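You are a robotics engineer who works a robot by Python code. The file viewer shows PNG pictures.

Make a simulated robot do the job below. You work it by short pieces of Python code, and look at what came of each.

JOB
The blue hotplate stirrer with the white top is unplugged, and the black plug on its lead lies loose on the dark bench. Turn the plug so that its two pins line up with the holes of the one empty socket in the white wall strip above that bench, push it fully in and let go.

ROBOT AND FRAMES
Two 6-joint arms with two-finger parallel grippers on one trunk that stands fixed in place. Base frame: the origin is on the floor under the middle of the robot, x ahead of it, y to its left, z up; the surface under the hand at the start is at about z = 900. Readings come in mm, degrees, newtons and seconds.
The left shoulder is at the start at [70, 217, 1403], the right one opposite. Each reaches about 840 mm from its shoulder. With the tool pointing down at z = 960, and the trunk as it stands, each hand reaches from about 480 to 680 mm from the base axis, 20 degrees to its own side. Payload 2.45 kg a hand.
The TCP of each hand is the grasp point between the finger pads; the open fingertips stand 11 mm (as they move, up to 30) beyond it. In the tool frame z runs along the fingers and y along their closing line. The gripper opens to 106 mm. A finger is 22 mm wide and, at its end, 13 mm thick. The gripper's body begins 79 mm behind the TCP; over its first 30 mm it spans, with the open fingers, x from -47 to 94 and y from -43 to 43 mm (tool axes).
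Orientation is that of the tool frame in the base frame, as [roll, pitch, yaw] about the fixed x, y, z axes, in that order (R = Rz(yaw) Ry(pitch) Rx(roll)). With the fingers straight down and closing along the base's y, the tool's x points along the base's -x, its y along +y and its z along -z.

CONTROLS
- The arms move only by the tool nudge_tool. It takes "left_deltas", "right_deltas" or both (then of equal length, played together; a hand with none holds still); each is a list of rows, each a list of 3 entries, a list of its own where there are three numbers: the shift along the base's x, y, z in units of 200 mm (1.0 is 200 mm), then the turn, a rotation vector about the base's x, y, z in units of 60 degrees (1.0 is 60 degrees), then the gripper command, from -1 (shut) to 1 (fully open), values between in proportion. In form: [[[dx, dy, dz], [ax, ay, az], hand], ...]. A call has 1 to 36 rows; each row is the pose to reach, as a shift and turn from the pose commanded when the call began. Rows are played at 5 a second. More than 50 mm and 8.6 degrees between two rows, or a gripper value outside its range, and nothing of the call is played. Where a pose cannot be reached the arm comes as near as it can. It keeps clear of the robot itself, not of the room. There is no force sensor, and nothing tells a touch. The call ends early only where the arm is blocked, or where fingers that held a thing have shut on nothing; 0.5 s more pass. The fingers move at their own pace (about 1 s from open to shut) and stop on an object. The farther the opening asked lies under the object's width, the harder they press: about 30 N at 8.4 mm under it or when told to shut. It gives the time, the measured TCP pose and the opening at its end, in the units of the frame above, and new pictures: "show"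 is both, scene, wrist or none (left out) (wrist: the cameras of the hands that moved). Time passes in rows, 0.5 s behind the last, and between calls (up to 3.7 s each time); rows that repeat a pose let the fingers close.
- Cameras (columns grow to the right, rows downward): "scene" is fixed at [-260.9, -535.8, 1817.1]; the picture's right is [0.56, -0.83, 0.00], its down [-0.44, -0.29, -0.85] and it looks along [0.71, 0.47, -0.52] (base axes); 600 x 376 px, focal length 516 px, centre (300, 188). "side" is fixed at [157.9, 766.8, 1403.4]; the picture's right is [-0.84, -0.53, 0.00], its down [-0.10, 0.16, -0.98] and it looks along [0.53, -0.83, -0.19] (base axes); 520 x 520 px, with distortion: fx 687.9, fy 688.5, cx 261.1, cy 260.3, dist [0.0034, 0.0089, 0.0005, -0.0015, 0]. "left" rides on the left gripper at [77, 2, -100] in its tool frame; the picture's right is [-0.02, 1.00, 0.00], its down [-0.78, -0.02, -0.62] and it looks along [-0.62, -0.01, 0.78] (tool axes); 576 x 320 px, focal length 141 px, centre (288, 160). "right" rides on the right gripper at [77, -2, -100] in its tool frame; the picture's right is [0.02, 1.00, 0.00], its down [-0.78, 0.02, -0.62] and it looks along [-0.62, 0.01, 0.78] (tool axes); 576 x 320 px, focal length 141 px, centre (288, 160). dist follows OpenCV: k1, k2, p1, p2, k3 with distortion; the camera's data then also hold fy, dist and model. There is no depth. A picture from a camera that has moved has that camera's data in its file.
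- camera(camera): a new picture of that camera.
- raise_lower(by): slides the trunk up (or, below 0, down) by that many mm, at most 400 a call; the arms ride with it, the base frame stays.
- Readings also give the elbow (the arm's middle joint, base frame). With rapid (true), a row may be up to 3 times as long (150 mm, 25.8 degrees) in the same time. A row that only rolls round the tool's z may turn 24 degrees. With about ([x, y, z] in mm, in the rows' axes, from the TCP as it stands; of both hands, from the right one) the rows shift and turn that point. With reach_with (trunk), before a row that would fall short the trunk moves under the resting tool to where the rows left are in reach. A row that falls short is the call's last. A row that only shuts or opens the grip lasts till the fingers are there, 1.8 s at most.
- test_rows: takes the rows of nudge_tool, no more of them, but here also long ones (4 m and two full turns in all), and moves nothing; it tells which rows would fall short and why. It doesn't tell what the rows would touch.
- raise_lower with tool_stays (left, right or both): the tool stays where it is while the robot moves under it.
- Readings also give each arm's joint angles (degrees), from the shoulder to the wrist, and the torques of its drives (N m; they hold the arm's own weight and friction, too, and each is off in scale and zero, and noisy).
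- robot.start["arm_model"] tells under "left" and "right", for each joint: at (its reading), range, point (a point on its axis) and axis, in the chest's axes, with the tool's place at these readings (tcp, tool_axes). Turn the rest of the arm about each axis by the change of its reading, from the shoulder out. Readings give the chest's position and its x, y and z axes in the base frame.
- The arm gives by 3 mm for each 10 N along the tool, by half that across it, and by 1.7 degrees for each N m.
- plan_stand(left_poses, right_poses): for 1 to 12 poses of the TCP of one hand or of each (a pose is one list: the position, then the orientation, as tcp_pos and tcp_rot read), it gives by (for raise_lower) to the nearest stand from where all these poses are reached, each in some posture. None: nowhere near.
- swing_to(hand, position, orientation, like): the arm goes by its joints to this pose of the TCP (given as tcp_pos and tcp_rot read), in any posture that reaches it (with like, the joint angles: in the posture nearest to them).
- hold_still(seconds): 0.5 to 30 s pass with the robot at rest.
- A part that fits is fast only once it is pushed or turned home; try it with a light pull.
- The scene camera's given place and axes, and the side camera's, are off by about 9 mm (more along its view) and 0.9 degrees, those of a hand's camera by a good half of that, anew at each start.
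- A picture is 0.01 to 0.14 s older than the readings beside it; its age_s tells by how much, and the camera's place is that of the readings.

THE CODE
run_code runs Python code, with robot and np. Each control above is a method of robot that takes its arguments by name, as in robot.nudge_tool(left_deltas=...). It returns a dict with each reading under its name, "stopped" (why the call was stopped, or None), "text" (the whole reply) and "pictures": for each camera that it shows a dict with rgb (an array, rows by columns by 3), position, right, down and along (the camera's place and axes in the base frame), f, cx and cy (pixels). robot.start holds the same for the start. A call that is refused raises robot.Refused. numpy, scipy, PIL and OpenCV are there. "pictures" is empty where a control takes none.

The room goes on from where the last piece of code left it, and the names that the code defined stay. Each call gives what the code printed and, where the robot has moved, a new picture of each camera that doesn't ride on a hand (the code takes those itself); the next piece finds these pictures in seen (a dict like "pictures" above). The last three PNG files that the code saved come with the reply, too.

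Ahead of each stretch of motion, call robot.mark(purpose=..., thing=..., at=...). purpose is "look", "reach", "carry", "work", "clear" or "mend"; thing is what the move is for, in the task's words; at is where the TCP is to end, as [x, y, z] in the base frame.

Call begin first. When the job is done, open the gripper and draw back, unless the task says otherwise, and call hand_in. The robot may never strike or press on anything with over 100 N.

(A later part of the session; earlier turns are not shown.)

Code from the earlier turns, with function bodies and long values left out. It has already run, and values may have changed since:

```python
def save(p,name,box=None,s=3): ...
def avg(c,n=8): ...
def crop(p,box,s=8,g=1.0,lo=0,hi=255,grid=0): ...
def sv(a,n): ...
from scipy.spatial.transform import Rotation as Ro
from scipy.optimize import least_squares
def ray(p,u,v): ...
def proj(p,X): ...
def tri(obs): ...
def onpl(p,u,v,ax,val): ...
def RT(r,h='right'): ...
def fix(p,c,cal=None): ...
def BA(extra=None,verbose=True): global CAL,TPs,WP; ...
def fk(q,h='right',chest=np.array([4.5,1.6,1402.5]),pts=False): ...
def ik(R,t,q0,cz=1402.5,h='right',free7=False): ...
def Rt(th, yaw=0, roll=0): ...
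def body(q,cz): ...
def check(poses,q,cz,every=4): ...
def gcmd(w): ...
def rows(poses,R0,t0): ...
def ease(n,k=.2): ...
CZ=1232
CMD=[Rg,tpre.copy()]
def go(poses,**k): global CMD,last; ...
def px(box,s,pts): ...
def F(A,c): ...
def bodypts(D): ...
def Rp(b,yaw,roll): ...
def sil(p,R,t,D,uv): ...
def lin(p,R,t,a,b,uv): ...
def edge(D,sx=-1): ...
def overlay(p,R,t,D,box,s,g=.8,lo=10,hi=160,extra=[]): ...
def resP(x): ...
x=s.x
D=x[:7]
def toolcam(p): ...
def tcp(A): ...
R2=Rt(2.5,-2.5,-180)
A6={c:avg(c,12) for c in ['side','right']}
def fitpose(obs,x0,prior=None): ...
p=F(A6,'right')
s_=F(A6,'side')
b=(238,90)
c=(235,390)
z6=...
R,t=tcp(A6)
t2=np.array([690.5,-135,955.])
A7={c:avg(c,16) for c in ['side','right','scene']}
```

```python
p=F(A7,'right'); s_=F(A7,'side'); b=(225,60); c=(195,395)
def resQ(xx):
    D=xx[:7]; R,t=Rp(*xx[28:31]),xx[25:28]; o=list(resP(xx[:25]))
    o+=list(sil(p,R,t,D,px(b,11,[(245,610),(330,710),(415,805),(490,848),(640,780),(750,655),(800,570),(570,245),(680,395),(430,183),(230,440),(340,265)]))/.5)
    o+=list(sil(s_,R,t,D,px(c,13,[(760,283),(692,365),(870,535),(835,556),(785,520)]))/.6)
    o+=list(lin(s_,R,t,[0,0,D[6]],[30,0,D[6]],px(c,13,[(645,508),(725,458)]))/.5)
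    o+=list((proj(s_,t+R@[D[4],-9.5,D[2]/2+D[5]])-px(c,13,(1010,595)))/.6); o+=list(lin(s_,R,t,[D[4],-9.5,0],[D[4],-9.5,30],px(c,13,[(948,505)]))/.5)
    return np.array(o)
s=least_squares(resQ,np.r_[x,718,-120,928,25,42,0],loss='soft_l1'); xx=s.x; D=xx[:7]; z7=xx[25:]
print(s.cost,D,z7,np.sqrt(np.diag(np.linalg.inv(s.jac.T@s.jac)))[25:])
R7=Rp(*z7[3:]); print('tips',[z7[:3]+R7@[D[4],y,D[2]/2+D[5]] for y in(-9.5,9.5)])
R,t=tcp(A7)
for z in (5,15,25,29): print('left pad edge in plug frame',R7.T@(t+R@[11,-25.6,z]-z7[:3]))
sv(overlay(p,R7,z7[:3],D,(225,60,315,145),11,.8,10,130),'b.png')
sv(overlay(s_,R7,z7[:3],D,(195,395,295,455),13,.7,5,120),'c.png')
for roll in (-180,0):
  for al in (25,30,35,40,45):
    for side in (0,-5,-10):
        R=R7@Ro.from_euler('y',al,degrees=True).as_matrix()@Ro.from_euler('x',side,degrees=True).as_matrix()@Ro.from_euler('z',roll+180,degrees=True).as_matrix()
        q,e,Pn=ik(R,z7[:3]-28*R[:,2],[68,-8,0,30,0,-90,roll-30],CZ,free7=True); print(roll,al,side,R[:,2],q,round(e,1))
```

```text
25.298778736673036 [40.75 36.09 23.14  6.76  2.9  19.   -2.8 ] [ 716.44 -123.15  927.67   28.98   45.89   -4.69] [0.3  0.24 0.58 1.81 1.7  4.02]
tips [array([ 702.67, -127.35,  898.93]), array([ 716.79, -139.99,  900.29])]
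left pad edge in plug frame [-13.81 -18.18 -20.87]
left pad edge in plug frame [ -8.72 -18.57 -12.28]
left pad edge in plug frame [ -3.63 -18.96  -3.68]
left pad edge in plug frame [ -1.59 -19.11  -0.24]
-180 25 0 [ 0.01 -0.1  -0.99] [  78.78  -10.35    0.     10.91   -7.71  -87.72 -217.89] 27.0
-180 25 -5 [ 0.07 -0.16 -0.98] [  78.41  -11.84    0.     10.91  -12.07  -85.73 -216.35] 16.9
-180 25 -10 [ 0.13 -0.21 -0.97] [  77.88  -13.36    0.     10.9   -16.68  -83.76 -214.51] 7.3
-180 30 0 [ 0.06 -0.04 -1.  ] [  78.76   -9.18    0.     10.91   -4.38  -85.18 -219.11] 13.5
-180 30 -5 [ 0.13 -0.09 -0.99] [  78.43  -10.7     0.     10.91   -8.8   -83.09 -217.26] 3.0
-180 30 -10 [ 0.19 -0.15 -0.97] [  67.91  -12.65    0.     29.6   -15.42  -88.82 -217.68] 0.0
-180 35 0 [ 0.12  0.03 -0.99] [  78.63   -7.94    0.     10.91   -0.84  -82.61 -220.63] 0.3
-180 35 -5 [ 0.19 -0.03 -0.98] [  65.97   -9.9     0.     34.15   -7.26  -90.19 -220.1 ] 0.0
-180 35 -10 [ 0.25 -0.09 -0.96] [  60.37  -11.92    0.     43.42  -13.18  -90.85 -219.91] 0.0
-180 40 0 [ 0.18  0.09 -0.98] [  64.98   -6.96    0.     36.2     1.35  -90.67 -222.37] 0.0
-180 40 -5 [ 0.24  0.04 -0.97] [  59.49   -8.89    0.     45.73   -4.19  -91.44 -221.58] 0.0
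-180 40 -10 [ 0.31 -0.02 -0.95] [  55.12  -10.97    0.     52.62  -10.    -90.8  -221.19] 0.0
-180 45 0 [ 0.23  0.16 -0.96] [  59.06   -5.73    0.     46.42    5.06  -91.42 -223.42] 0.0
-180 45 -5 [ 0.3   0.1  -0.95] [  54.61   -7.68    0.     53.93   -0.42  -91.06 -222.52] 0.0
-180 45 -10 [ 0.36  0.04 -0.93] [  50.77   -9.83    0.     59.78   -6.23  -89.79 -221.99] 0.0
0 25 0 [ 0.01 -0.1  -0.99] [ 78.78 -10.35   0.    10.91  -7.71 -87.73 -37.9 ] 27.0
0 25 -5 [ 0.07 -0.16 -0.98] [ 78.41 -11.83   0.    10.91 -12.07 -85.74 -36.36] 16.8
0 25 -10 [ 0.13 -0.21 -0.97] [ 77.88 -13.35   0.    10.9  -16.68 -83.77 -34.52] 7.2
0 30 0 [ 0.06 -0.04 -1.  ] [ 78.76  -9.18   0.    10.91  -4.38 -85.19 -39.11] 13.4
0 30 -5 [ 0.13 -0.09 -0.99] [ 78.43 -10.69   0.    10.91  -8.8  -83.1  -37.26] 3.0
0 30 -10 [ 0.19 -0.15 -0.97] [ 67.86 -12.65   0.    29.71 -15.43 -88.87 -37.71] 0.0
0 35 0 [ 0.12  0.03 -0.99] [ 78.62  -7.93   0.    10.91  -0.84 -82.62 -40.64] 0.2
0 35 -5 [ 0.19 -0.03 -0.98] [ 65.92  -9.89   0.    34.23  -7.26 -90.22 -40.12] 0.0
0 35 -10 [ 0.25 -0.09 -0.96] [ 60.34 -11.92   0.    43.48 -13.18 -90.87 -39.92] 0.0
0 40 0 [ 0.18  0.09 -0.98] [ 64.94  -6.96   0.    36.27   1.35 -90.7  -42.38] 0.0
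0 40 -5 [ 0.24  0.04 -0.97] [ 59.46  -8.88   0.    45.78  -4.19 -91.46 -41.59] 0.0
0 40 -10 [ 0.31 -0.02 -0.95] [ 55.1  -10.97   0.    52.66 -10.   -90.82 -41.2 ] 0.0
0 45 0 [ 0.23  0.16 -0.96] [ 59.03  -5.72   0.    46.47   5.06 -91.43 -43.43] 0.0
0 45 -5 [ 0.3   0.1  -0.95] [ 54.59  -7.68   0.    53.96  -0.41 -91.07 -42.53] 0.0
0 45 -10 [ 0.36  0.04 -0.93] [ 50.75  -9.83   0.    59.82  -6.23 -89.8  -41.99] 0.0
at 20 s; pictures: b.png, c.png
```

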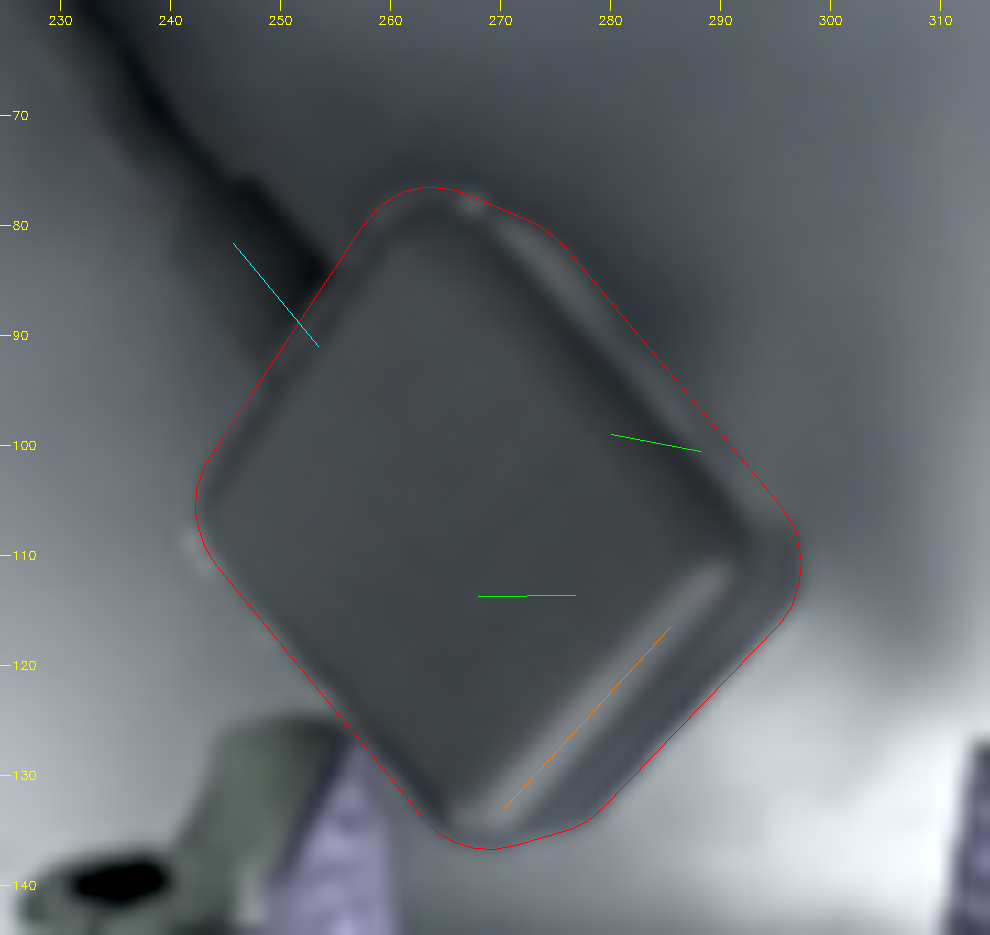

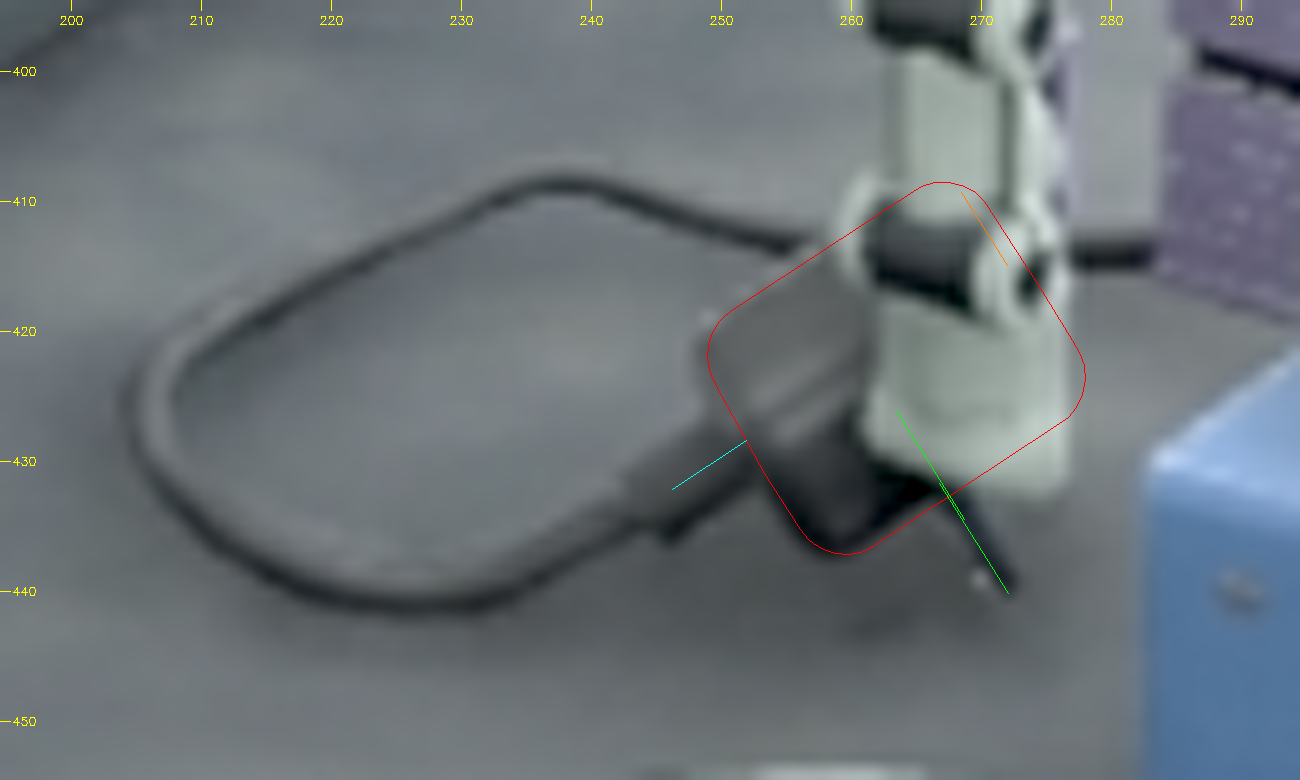

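```python
robot.mark(purpose='mend',thing='black plug',at=[712,-126,956])
S8=go([(R2,t2+[0,0,1],57),(R2,t2+[0,0,2],63),(R2,t2+[0,0,3],68)])
A8={c:avg(c,12) for c in ['side','right']}
print(tcp(A8)[1])
sv(overlay(F(A8,'right'),R7,z7[:3],D,(205,50,325,155),9,.8,10,130),'b.png')
sv(overlay(F(A8,'side'),R7,z7[:3],D,(195,395,295,455),13,.7,5,120),'c.png')
```

```text
rows 3 max step 1.0 0
stopped None cmd [ 690.5 -135.   958. ] | ('tcp_pos', [688.7, -134.7, 958.5]) ('tcp_rot', [179.8, -2.4, -2.4]) ('width', 67.5) ('joint angles', [68.8, -7.9, 0.0, 30.6, -3.4, -97.0, -170.8]) ('joint torques', [17.17, 0.89, -1.23, 9.22, 0.11, 0.24, -0.07]) [2.9, 1.0, 1230.7]
[ 688.07 -135.67  959.44]
at 21 s; pictures: scene, side, b.png, c.png
```

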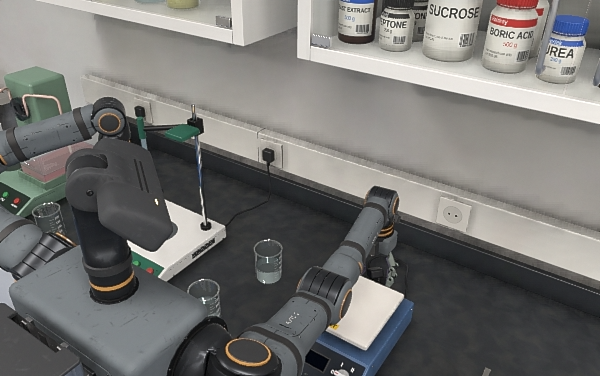

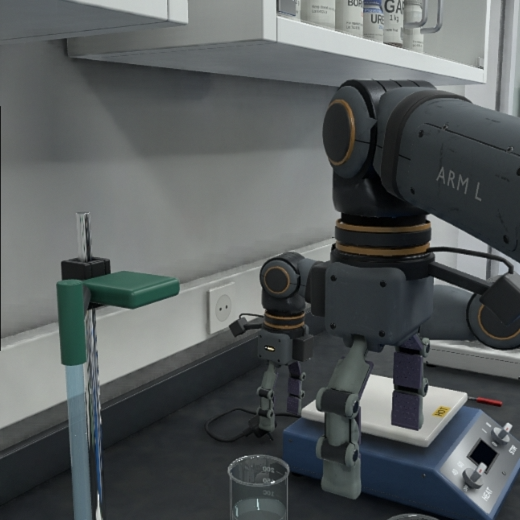

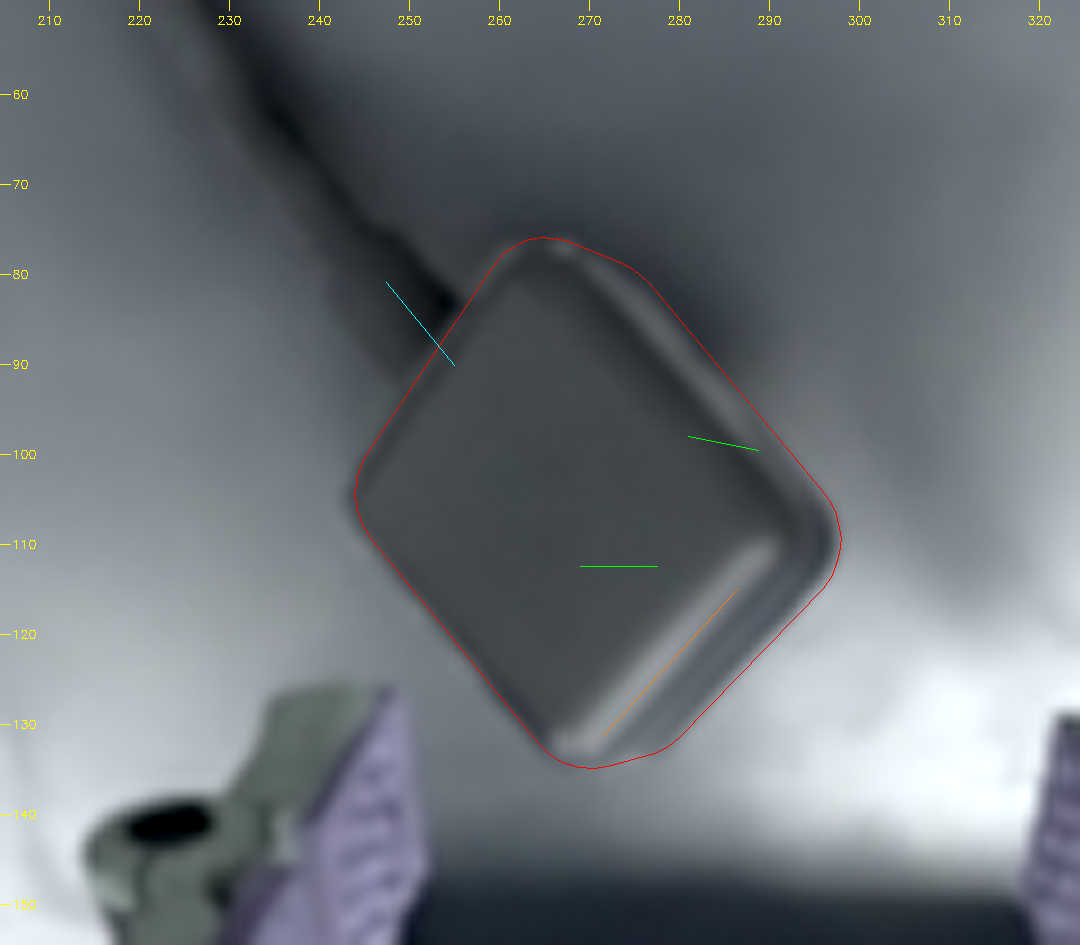

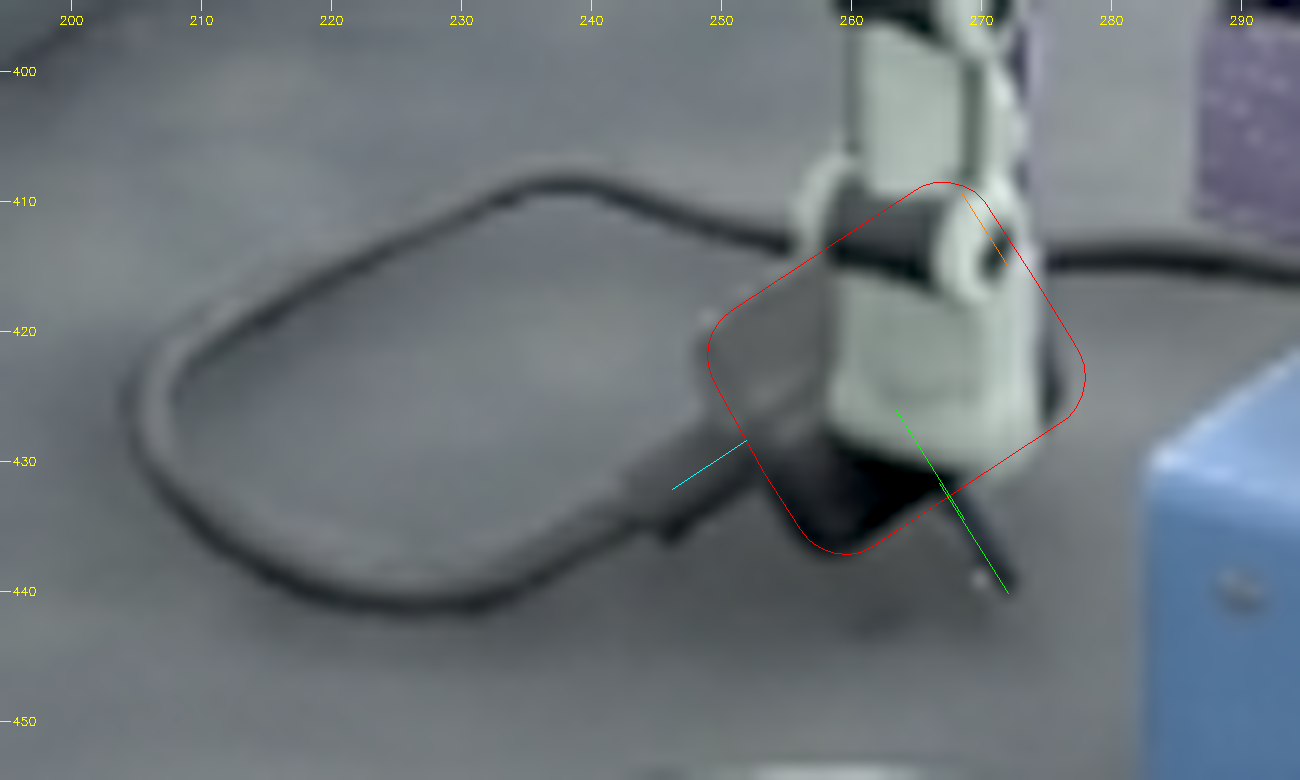

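```python
def resQ2(xx):
    D=xx[:7]; R,t=Rp(*xx[28:31]),xx[25:28]
    return np.r_[resQ(xx),xx[30]/1,xx[12]/1]
p=F(A7,'right'); s_=F(A7,'side'); b=(225,60); c=(195,395)
s=least_squares(resQ2,xx,loss='soft_l1'); xx=s.x; D=xx[:7]; z7=xx[25:]; R7=Rp(*z7[3:]); print(s.cost,D,z7)
E=lambda a,d: Ro.from_euler(a,d,degrees=True).as_matrix()
for al,side in ((33,-8),(35,-6),(35,-7),(36,-6),(37,-4),(38,-4),(41,0)):
    R=R7@E('y',al)@E('x',side)@E('z',180); g=z7[:3]+R7@[0,0,-4]
    q,e,Pn=ik(R,g-23*R[:,2],[68,-8,0,30,0,-90,-30],CZ); print(al,side,R[:,2],q,round(e,1))
H=(WP['holeL']+WP['holeR'])/2
for al in (33,36,40):
  for cz in (1300,1330,1350):
    for dx in (-20,4):
      for psi in (0,2):
        R=Rt(90-al,psi,180);q,e,Pn=ik(R,H+[-15.5+dx,0,2]-23*R[:,2],[60,0,0,40,0,-30,170],cz,free7=True);print(al,cz,dx,psi,q,round(e,1))
# where is the roll limit?
for ro in (340,341,342,343,344):
    pp=[(CMD[0]@E('z',ro*k/4),CMD[1]+[0,0,40],68) for k in range(1,5)]
    print(ro,robot.test_rows(right_deltas=rows(pp,*CMD))['text'])
```

```text
26.572747838088958 [40.72 36.1  23.33  6.73  2.74 18.76 -2.9 ] [ 716.46 -123.13  927.64   28.75   46.96   -0.43]
33 -8 [ 0.16 -0.05 -0.99] [ 72.6   -9.95   0.    21.67  -7.01 -86.2  -37.64] 0.0
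35 -6 [ 0.16  0.   -0.99] [ 71.26  -8.9    0.    24.33  -3.92 -87.12 -38.74] 0.0
35 -7 [ 0.17 -0.01 -0.99] [ 69.36  -9.28   0.    27.79  -5.15 -88.08 -38.62] 0.0
36 -6 [ 0.17  0.02 -0.99] [ 68.93  -8.73   0.    28.64  -3.53 -88.33 -39.1 ] 0.0
37 -4 [ 0.15  0.05 -0.99] [ 70.33  -7.81   0.    26.14  -0.72 -87.68 -39.77] 0.0
38 -4 [ 0.16  0.07 -0.98] [ 68.25  -7.62   0.    29.97  -0.23 -88.67 -40.03] 0.0
41 0 [ 0.15  0.15 -0.98] [ 69.22  -5.58   0.    28.     5.9  -88.12 -41.85] 0.0
33 1300 -20 0 [ 52.8    3.71   0.    52.91   4.87 -48.97 177.02] 0.0
33 1300 -20 2 [ 52.93   4.48   0.    52.61   8.12 -49.   173.83] 0.0
33 1300 4 0 [ 60.82   3.36   0.    38.27   4.94 -42.38 176.08] 0.0
33 1300 4 2 [ 61.04   4.06   0.    37.84   8.47 -42.4  172.3 ] 0.0
33 1330 -20 0 [ 51.48   3.63   0.    49.89   5.1  -44.65 176.67] 0.0
33 1330 -20 2 [ 51.62   4.38   0.    49.58   8.56 -44.7  173.16] 0.0
33 1330 4 0 [ 60.45   3.29   0.    33.65   5.36 -37.4  175.49] 0.0
33 1330 4 2 [ 60.71   3.97   0.    33.14   9.26 -37.42 171.23] 0.0
33 1350 -20 0 [ 50.95   3.56   0.    47.28   5.3  -41.52 176.35] 0.0
33 1350 -20 2 [ 51.11   4.3    0.    46.95   8.95 -41.57 172.58] 0.0
33 1350 4 0 [ 61.01   3.22   0.    29.07   5.8  -33.4  174.88] 0.0
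33 1350 4 2 [ 61.34   3.89   0.    28.43  10.09 -33.39 170.12] 0.0
36 1300 -20 0 [ 55.42   3.63   0.    50.02   4.58 -51.71 177.02] 0.0
36 1300 -20 2 [ 55.56   4.35   0.    49.72   7.58 -51.73 173.95] 0.0
36 1300 4 0 [ 64.33   3.28   0.    33.59   4.59 -44.21 176.07] 0.0
36 1300 4 2 [ 64.58   3.94   0.    33.1    7.85 -44.19 172.41] 0.0
36 1330 -20 0 [ 54.06   3.55   0.    47.12   4.78 -47.46 176.71] 0.0
36 1330 -20 2 [ 54.21   4.27   0.    46.8    7.95 -47.49 173.37] 0.0
36 1330 4 0 [ 64.25   3.21   0.    28.44   4.98 -38.99 175.51] 0.0
36 1330 4 2 [ 64.57   3.86   0.    27.8    8.58 -38.93 171.37] 0.0
36 1350 -20 0 [ 53.52   3.49   0.    44.54   4.96 -44.34 176.43] 0.0
36 1350 -20 2 [ 53.68   4.19   0.    44.2    8.28 -44.38 172.86] 0.0
36 1350 4 0 [ 65.48   3.15   0.    22.57   5.43 -34.37 174.84] 0.0
36 1350 4 2 [ 65.99   3.79   0.    21.6    9.44 -34.19 170.16] 0.0
40 1300 -20 0 [ 59.42   3.5    0.    45.05   4.19 -54.74 176.96] 0.0
40 1300 -20 2 [ 59.57   4.17   0.    44.74   6.87 -54.75 174.  ] 0.0
40 1300 4 0 [ 71.06   3.16   0.    23.25   4.15 -44.6  175.87] 0.0
40 1300 4 2 [ 71.51   3.76   0.    22.39   7.14 -44.39 172.17] 0.0
40 1330 -20 0 [ 58.06   3.44   0.    42.21   4.37 -50.54 176.7 ] 0.0
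40 1330 -20 2 [ 58.22   4.09   0.    41.87   7.19 -50.55 173.5 ] 0.0
40 1330 4 0 [ 74.74   3.08   0.    10.91   4.71 -35.91 174.85] 0.5
40 1330 4 2 [ 74.73   3.67   0.    10.91   8.19 -36.13 170.5 ] 1.0
40 1350 -20 0 [ 57.56   3.39   0.    39.57   4.52 -47.41 176.45] 0.0
40 1350 -20 2 [ 57.75   4.03   0.    39.2    7.47 -47.42 173.05] 0.0
40 1350 4 0 [ 72.87   3.06   0.    10.91   4.97 -33.84 174.65] 3.9
40 1350 4 2 [ 72.86   3.64   0.    10.91   8.6  -34.07 170.13] 4.4
rows 4 max step 40.0 85.0
340 right hand would fall short: row 4 (row 4: joint 6 at its end (1 is at the shoulder); short by 2.0 mm and 18.0 degrees; another posture of the arm reaches the last pose; with reach_with the robot looks for a place from which the rows are in reach)
rows 4 max step 40.0 85.3
341 right hand would fall short: row 4 (row 4: joint 6 at its end (1 is at the shoulder); short by 1.0 mm and 18.0 degrees; another posture of the arm reaches the last pose; with reach_with the robot looks for a place from which the rows are in reach)
rows 4 max step 40.0 85.5
342 right hand would fall short: row 4 (row 4: joint 6 at its end (1 is at the shoulder); short by 1.0 mm and 17.0 degrees; another posture of the arm reaches the last pose; with reach_with the robot looks for a place from which the rows are in reach)
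rows 4 max step 40.0 85.8
343 right hand would fall short: row 4 (row 4: joint 6 at its end (1 is at the shoulder); short by 2.0 mm and 15.0 degrees; another posture of the arm reaches the last pose; with reach_with the robot looks for a place from which the rows are in reach)
rows 4 max step 40.0 86.0
344 right hand would fall short: row 4 (row 4: joint 6 at its end (1 is at the shoulder); short by 1.0 mm and 15.0 degrees; no clear posture reaches the last pose from here; it does with the tool turned by [3.0, -15.0, 0.0] degrees about the base axes; with reach_with the robot looks for a place from which the rows are in reach)
at 21 s; pictures: scene, side
```

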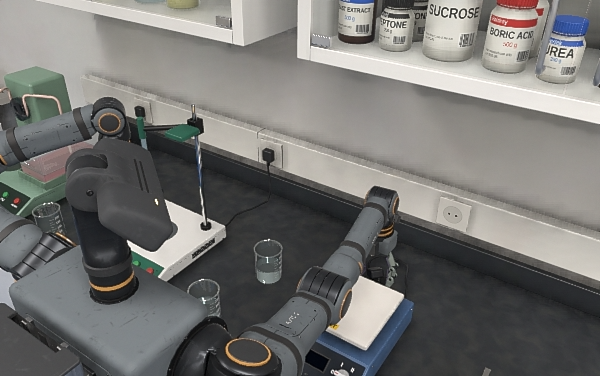

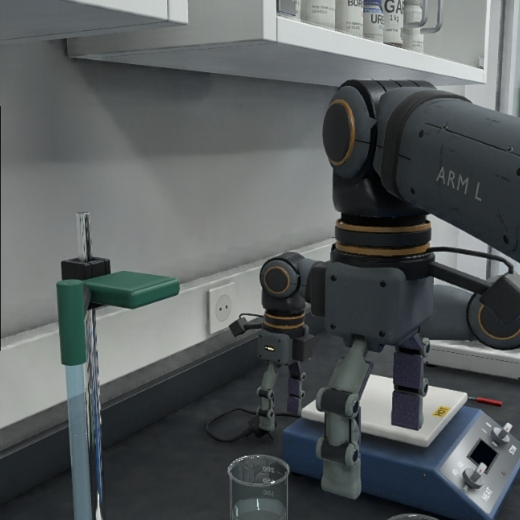

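```python
def rows(poses,R0,t0):
    o=[];pr,pt=R0,t0;ma=mt=0;prv=np.zeros(3)
    for R,t,w in poses:
        rv=Ro.from_matrix(R@R0.T).as_rotvec(degrees=True); n=np.linalg.norm(rv)
        if n>1e-3 and np.linalg.norm(rv/n*(n-360)-prv)<np.linalg.norm(rv-prv): rv=rv/n*(n-360)
        prv=rv
        ma=max(ma,np.degrees(Ro.from_matrix(R@pr.T).magnitude()));mt=max(mt,np.linalg.norm(t-pt));pr,pt=R,t
        o.append([((t-t0)/200).tolist(),(rv/60).tolist(),gcmd(w)])
    print('rows',len(o),'max step',round(mt,1),round(ma,1)); return o
for ro in (341,343,344,345,347):
    pp=[(CMD[0]@E('z',ro*k/4),CMD[1]+[0,0,40],68) for k in range(1,5)]
    print(ro,robot.test_rows(right_deltas=rows(pp,*CMD))['text'])
R9=R7@E('y',35.5)@E('x',-6)@E('z',180); t9=z7[:3]+R7@[1.5,0,-4]-22*R9[:,2]+[1.5,.7,-.5]
Ra,ta=CMD
# swing (tilt) and roll separately
za,zb=Ra[:,2],R9[:,2]; ax=np.cross(za,zb); sw=ax/np.linalg.norm(ax)*np.arccos(za@zb)
roll=Ro.from_matrix((Ro.from_rotvec(sw).as_matrix()@Ra).T@R9).as_rotvec(degrees=True); print(roll,t9)
N=18; p4=[]; up=np.array([0,0,12.])
for i,s in enumerate(ease(N,.12)):
    u=min(1,(i+1)/9); u=u*u*(3-2*u); h=min(1,(i+1)/3)
    R=Ro.from_rotvec(sw*u).as_matrix()@Ra@E('z',roll[2]*s)
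    t=ta+(t9+up-ta)*[u,u,h]+[0,0,8*np.sin(np.pi*((i+1)/N)**.5)]
    p4.append((R,t,68))
check(p4+[(R9,t9,60)],S8['right_joint angles'],CZ,3)
PP=np.vstack([bodypts(D),[[20+k,y,-3+z] for k in range(0,40,3) for y,z in((5,0),(-5,0),(0,-5))]])@R7.T+z7[:3]
def fclear(R,t,w):
    Q=(PP-(t+[-1.5,-.7,1]))@R; d=np.stack([np.abs(Q[:,0])-12,np.abs(np.abs(Q[:,1])-w/2-10)-10,Q[:,2]-28],1); return np.linalg.norm(np.maximum(d,0),axis=1).min()
print([round(fclear(*a)) for a in p4+[(R9,t9,60)]])
print(robot.test_rows(right_deltas=rows(p4+[(R9,t9,60)],*CMD))['text'])
```

```text
rows 4 max step 40.0 85.3
341 every row is in reach
rows 4 max step 40.0 85.8
343 every row is in reach
rows 4 max step 40.0 86.0
344 every row is in reach
rows 4 max step 40.0 86.3
345 every row is in reach
rows 4 max step 40.0 86.8
347 right hand would fall short: row 4 (row 4: joint 6 at its end (1 is at the shoulder); short by 1.0 mm and 4.0 degrees; no clear posture reaches the last pose from here; it does with the tool turned by [5.0, -29.0, 0.0] degrees about the base axes; with reach_with the robot looks for a place from which the rows are in reach)
[ -0.    -0.   130.69] [ 716.61 -120.27  951.64]
0 [ 691.4  -134.49  965.28] [  70.94   -7.88    0.     27.49   -3.04  -96.07 -168.59] 0.0
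3 [ 701.39 -128.86  971.6 ] [  71.74   -8.31    0.     26.93   -3.16  -93.73 -145.95] 0.0
6 [ 713.32 -122.13  971.04] [  72.44   -8.79    0.     25.22   -3.36  -89.63 -120.69] 0.0
9 [ 716.61 -120.27  969.37] [ 72.61  -8.92   0.    24.52  -3.43 -88.24 -95.8 ] 0.0
12 [ 716.61 -120.27  967.27] [ 72.52  -8.91   0.    24.3   -3.44 -87.95 -71.06] 0.0
15 [ 716.61 -120.27  965.07] [ 72.44  -8.9    0.    24.06  -3.45 -87.62 -46.31] 0.0
18 [ 716.61 -120.27  951.64] [ 72.33  -8.85   0.    21.9   -3.45 -85.36 -38.6 ] 0.0
{'elbow': (110, 'plate', 0), 'fore': (89, 'plate', 0), 'wrist': (102, 'plate', 18), 'body': (45, 'plate', 18), 'cam': (40, 'plate', 18), 'tip': (17, 'bench', 18)}
[12, 12, 14, 15, 17, 19, 14, 10, 8, 7, 7, 7, 8, 9, 11, 14, 15, 16, 11]
rows 19 max step 12.0 8.3
every row is in reach
at 21 s; pictures: scene, side
```

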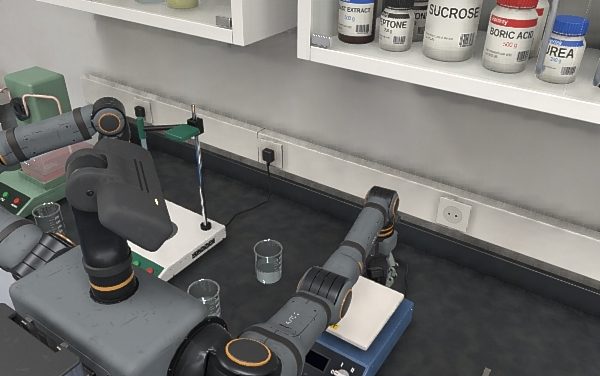

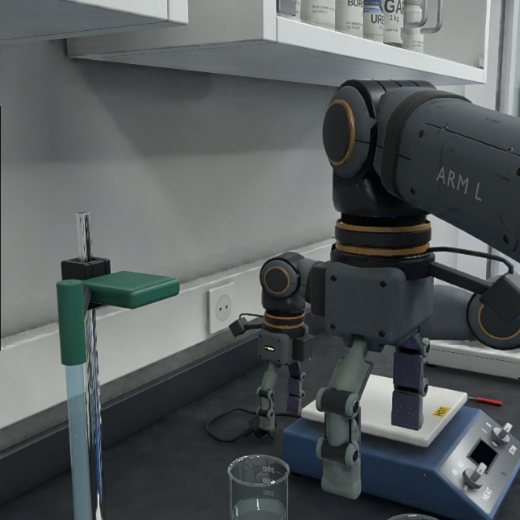

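```python
robot.mark(purpose='mend',thing='black plug',at=t9.tolist())
S9=go(p4+[(R9,t9+[0,0,5],60),(R9,t9,54)])
A9={c:avg(c,16) for c in ['side','right']}
R,t=tcp(A9); print(t,R.T@(z7[:3]-t))
sv(overlay(F(A9,'right'),R7,z7[:3],D,(228,90,348,180),10,.8,10,150),'b.png')
sv(overlay(F(A9,'side'),R7,z7[:3],D,(215,390,315,455),13,.7,5,120),'c.png')
```

```text
rows 20 max step 7.3 8.3
stopped None cmd [ 716.61 -120.27  951.64] | ('tcp_pos', [714.6, -120.8, 953.0]) ('tcp_rot', [-173.7, 6.5, -132.9]) ('width', 53.6) ('joint angles', [70.0, -8.9, 0.0, 26.7, -3.8, -87.7, -38.8]) ('joint torques', [17.54, 1.45, -1.16, 8.84, 0.09, 0.67, -0.14]) [3.0, 1.0, 1230.7]
[ 715.29 -120.35  953.38] [ 4.21  0.12 25.57]
at 26 s; pictures: scene, side, b.png, c.png
```

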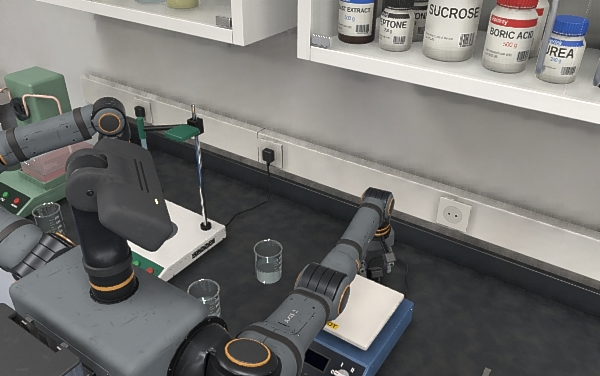

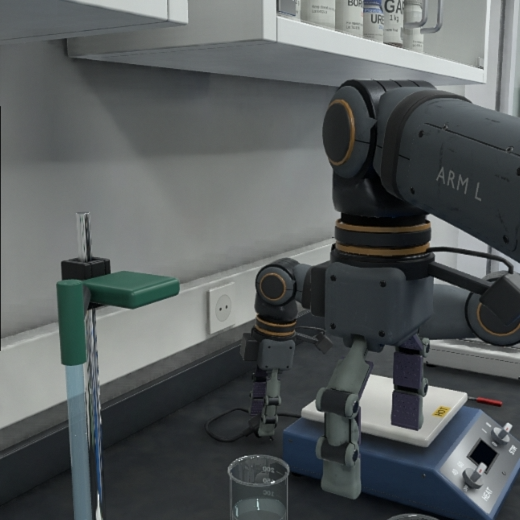

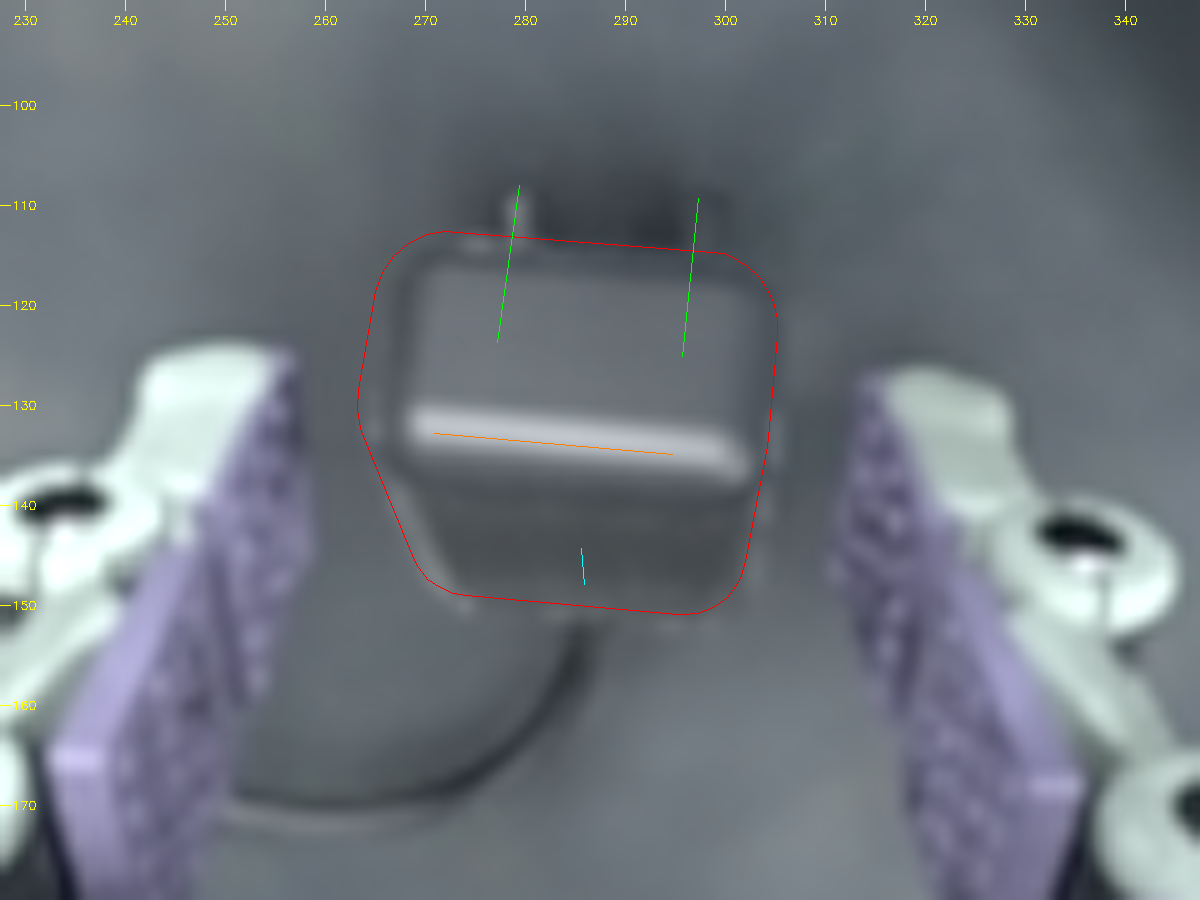

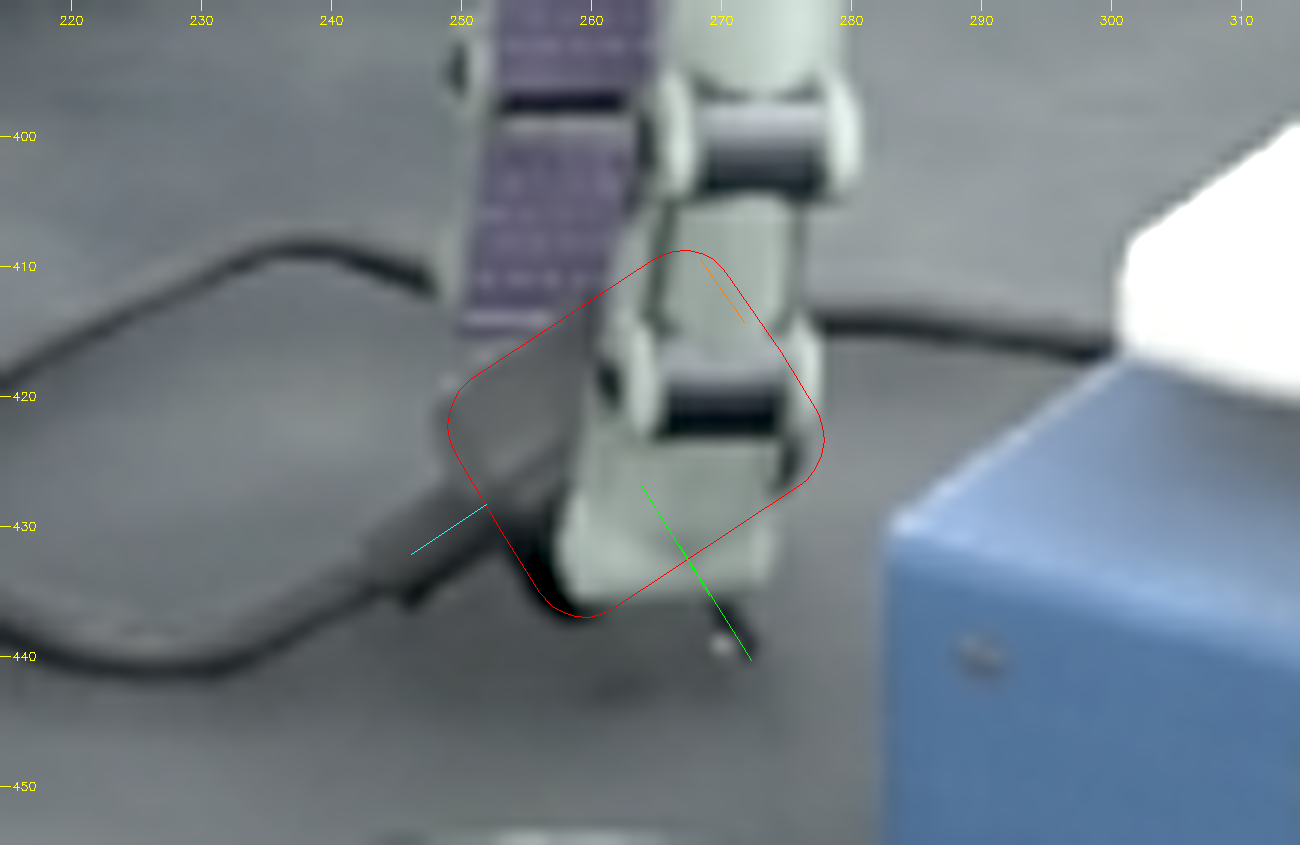

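```python
robot.mark(purpose='reach',thing='black plug',at=t9.tolist())
S10=go([(R9,t9,0)])
A10={c:avg(c,24) for c in ['side','right']}
R,t=tcp(A10); print(t,R.T@(z7[:3]-t))
sv(overlay(F(A10,'right'),R7,z7[:3],D,(228,90,348,180),10,.8,10,150),'b.png')
sv(overlay(F(A10,'side'),R7,z7[:3],D,(215,390,315,455),13,.7,5,120),'c.png')
```

```text
rows 1 max step 0 0
stopped None cmd [ 716.61 -120.27  951.64] | ('tcp_pos', [714.5, -120.4, 952.8]) ('tcp_rot', [-173.6, 6.8, -132.7]) ('width', 37.0) ('joint angles', [69.5, -8.9, 0.0, 27.6, -3.8, -87.8, -38.9]) ('joint torques', [16.28, 1.16, -0.83, 8.97, 0.07, 0.31, -0.23]) [2.7, 1.1, 1230.7]
[ 715.03 -121.02  954.16] [ 3.72  0.48 26.38]
at 27 s; pictures: scene, side, b.png, c.png
```

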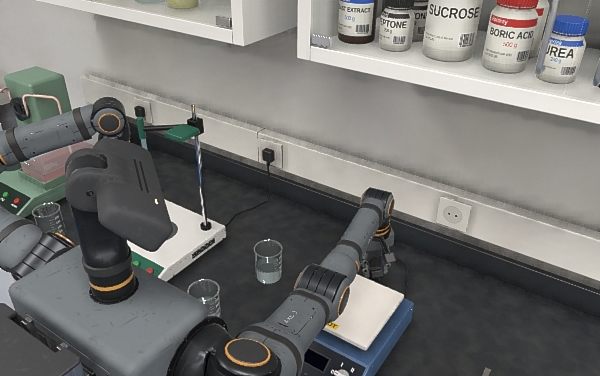

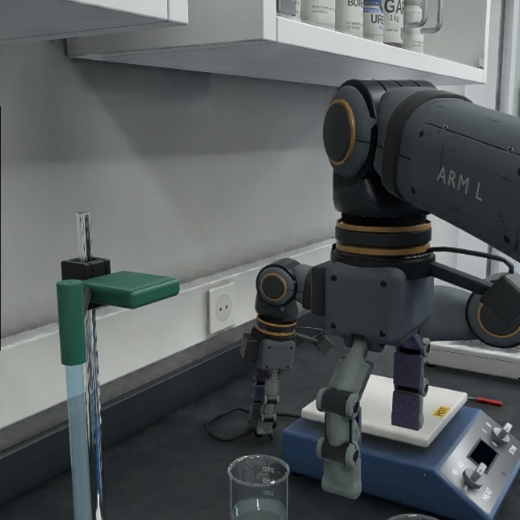

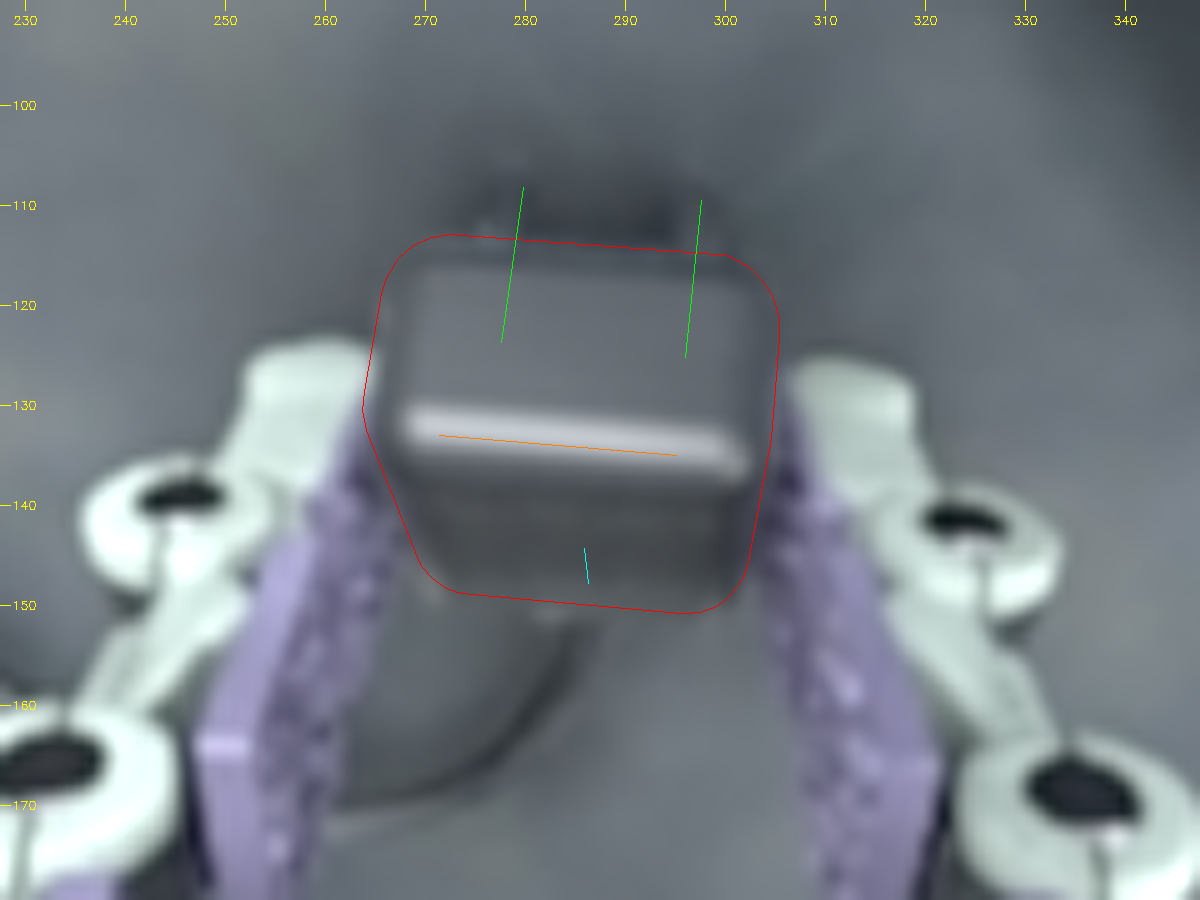

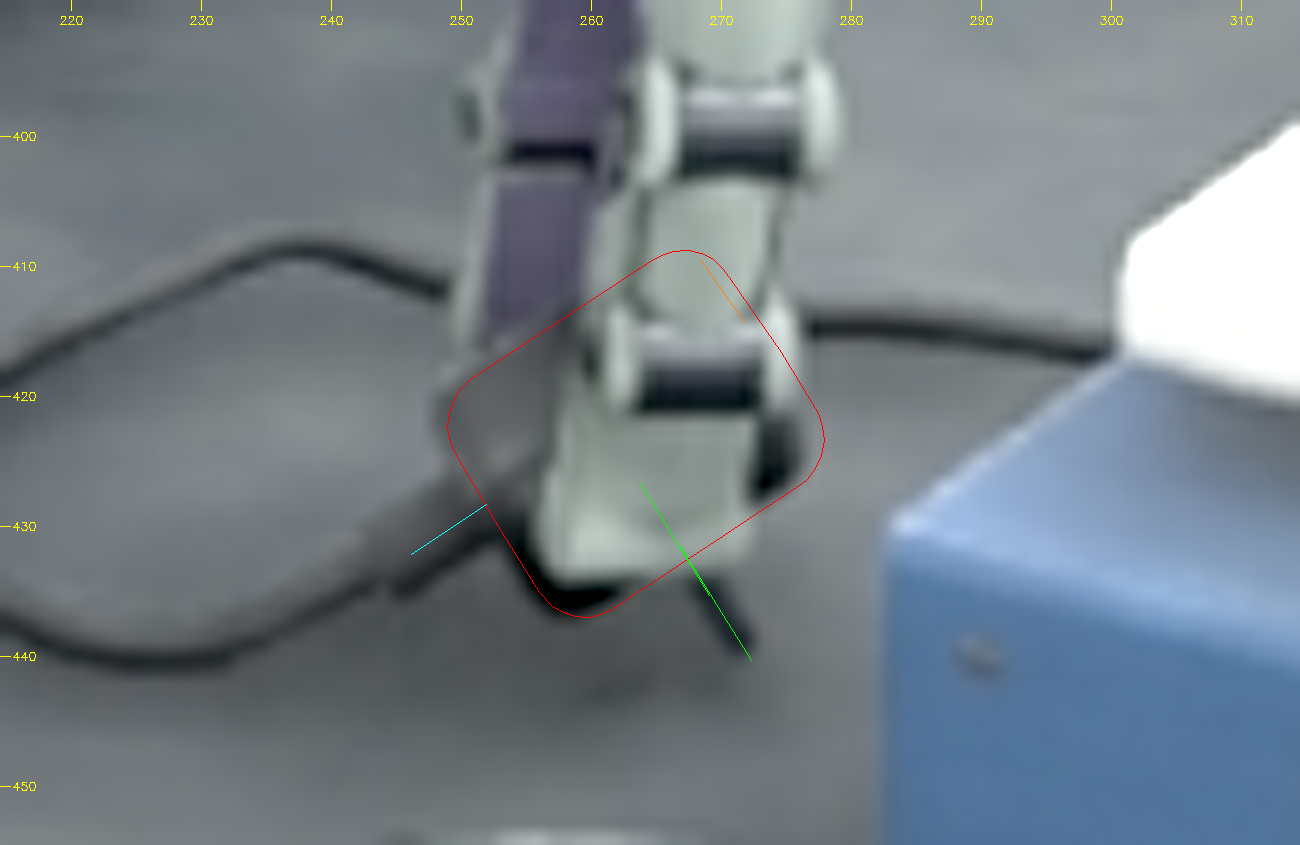

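```python
robot.mark(purpose='carry',thing='black plug',at=[815,-251,1084])
S11=robot.raise_lower(by=90); print(S11['text'])
CZ2=CZ+90; CMD[1]=CMD[1]+[0,0,90]
A11={c:avg(c,24) for c in ['side','right']}
R10,t10=tcp(A10); R,t=tcp(A11); print(t)
Rin=R10.T@R7; tin=R10.T@(z7[:3]-t10)
sv(overlay(F(A11,'right'),R@Rin,t+R@tin,D,(228,90,348,180),10,.8,10,150),'b.png')
sv(overlay(F(A11,'side'),R@Rin,t+R@tin,D,(215,340,315,415),13,.7,5,120),'c.png')
```

```text
t: 28.7
left_tcp_pos: [330.5, 338.0, 1267.4]
left_tcp_rot: [-179.9, -0.2, -179.9]
left_width: 106.0
left_joint angles: [26.7, 104.8, 0.0, 127.7, 117.8, -102.5, 37.3]
left_joint torques: [3.84, 10.74, -0.01, -2.18, 0.06, -0.16, 0.15]
left_elbow: [61.5, 504.4, 1402.3]
right_tcp_pos: [716.3, -120.1, 1041.1]
right_tcp_rot: [-173.6, 6.8, -132.7]
right_width: 37.0
right_joint angles: [69.6, -8.9, 0.0, 27.3, -3.8, -87.6, -38.8]
right_joint torques: [17.05, 0.79, -1.29, 10.17, 0.1, 0.52, -0.13]
right_elbow: [356.9, -169.5, 1244.6]
trunk travel left (down, up): [-795.0, 145.0]
chest position: [4.2, 1.5, 1321.9]
chest axes: [[1.0, 0.0, -0.0035], [0.0, 1.0, -0.0012], [0.0035, 0.0012, 1.0]]
[ 716.24 -119.65 1042.65]
at 29 s; pictures: scene, side, b.png, c.png
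```

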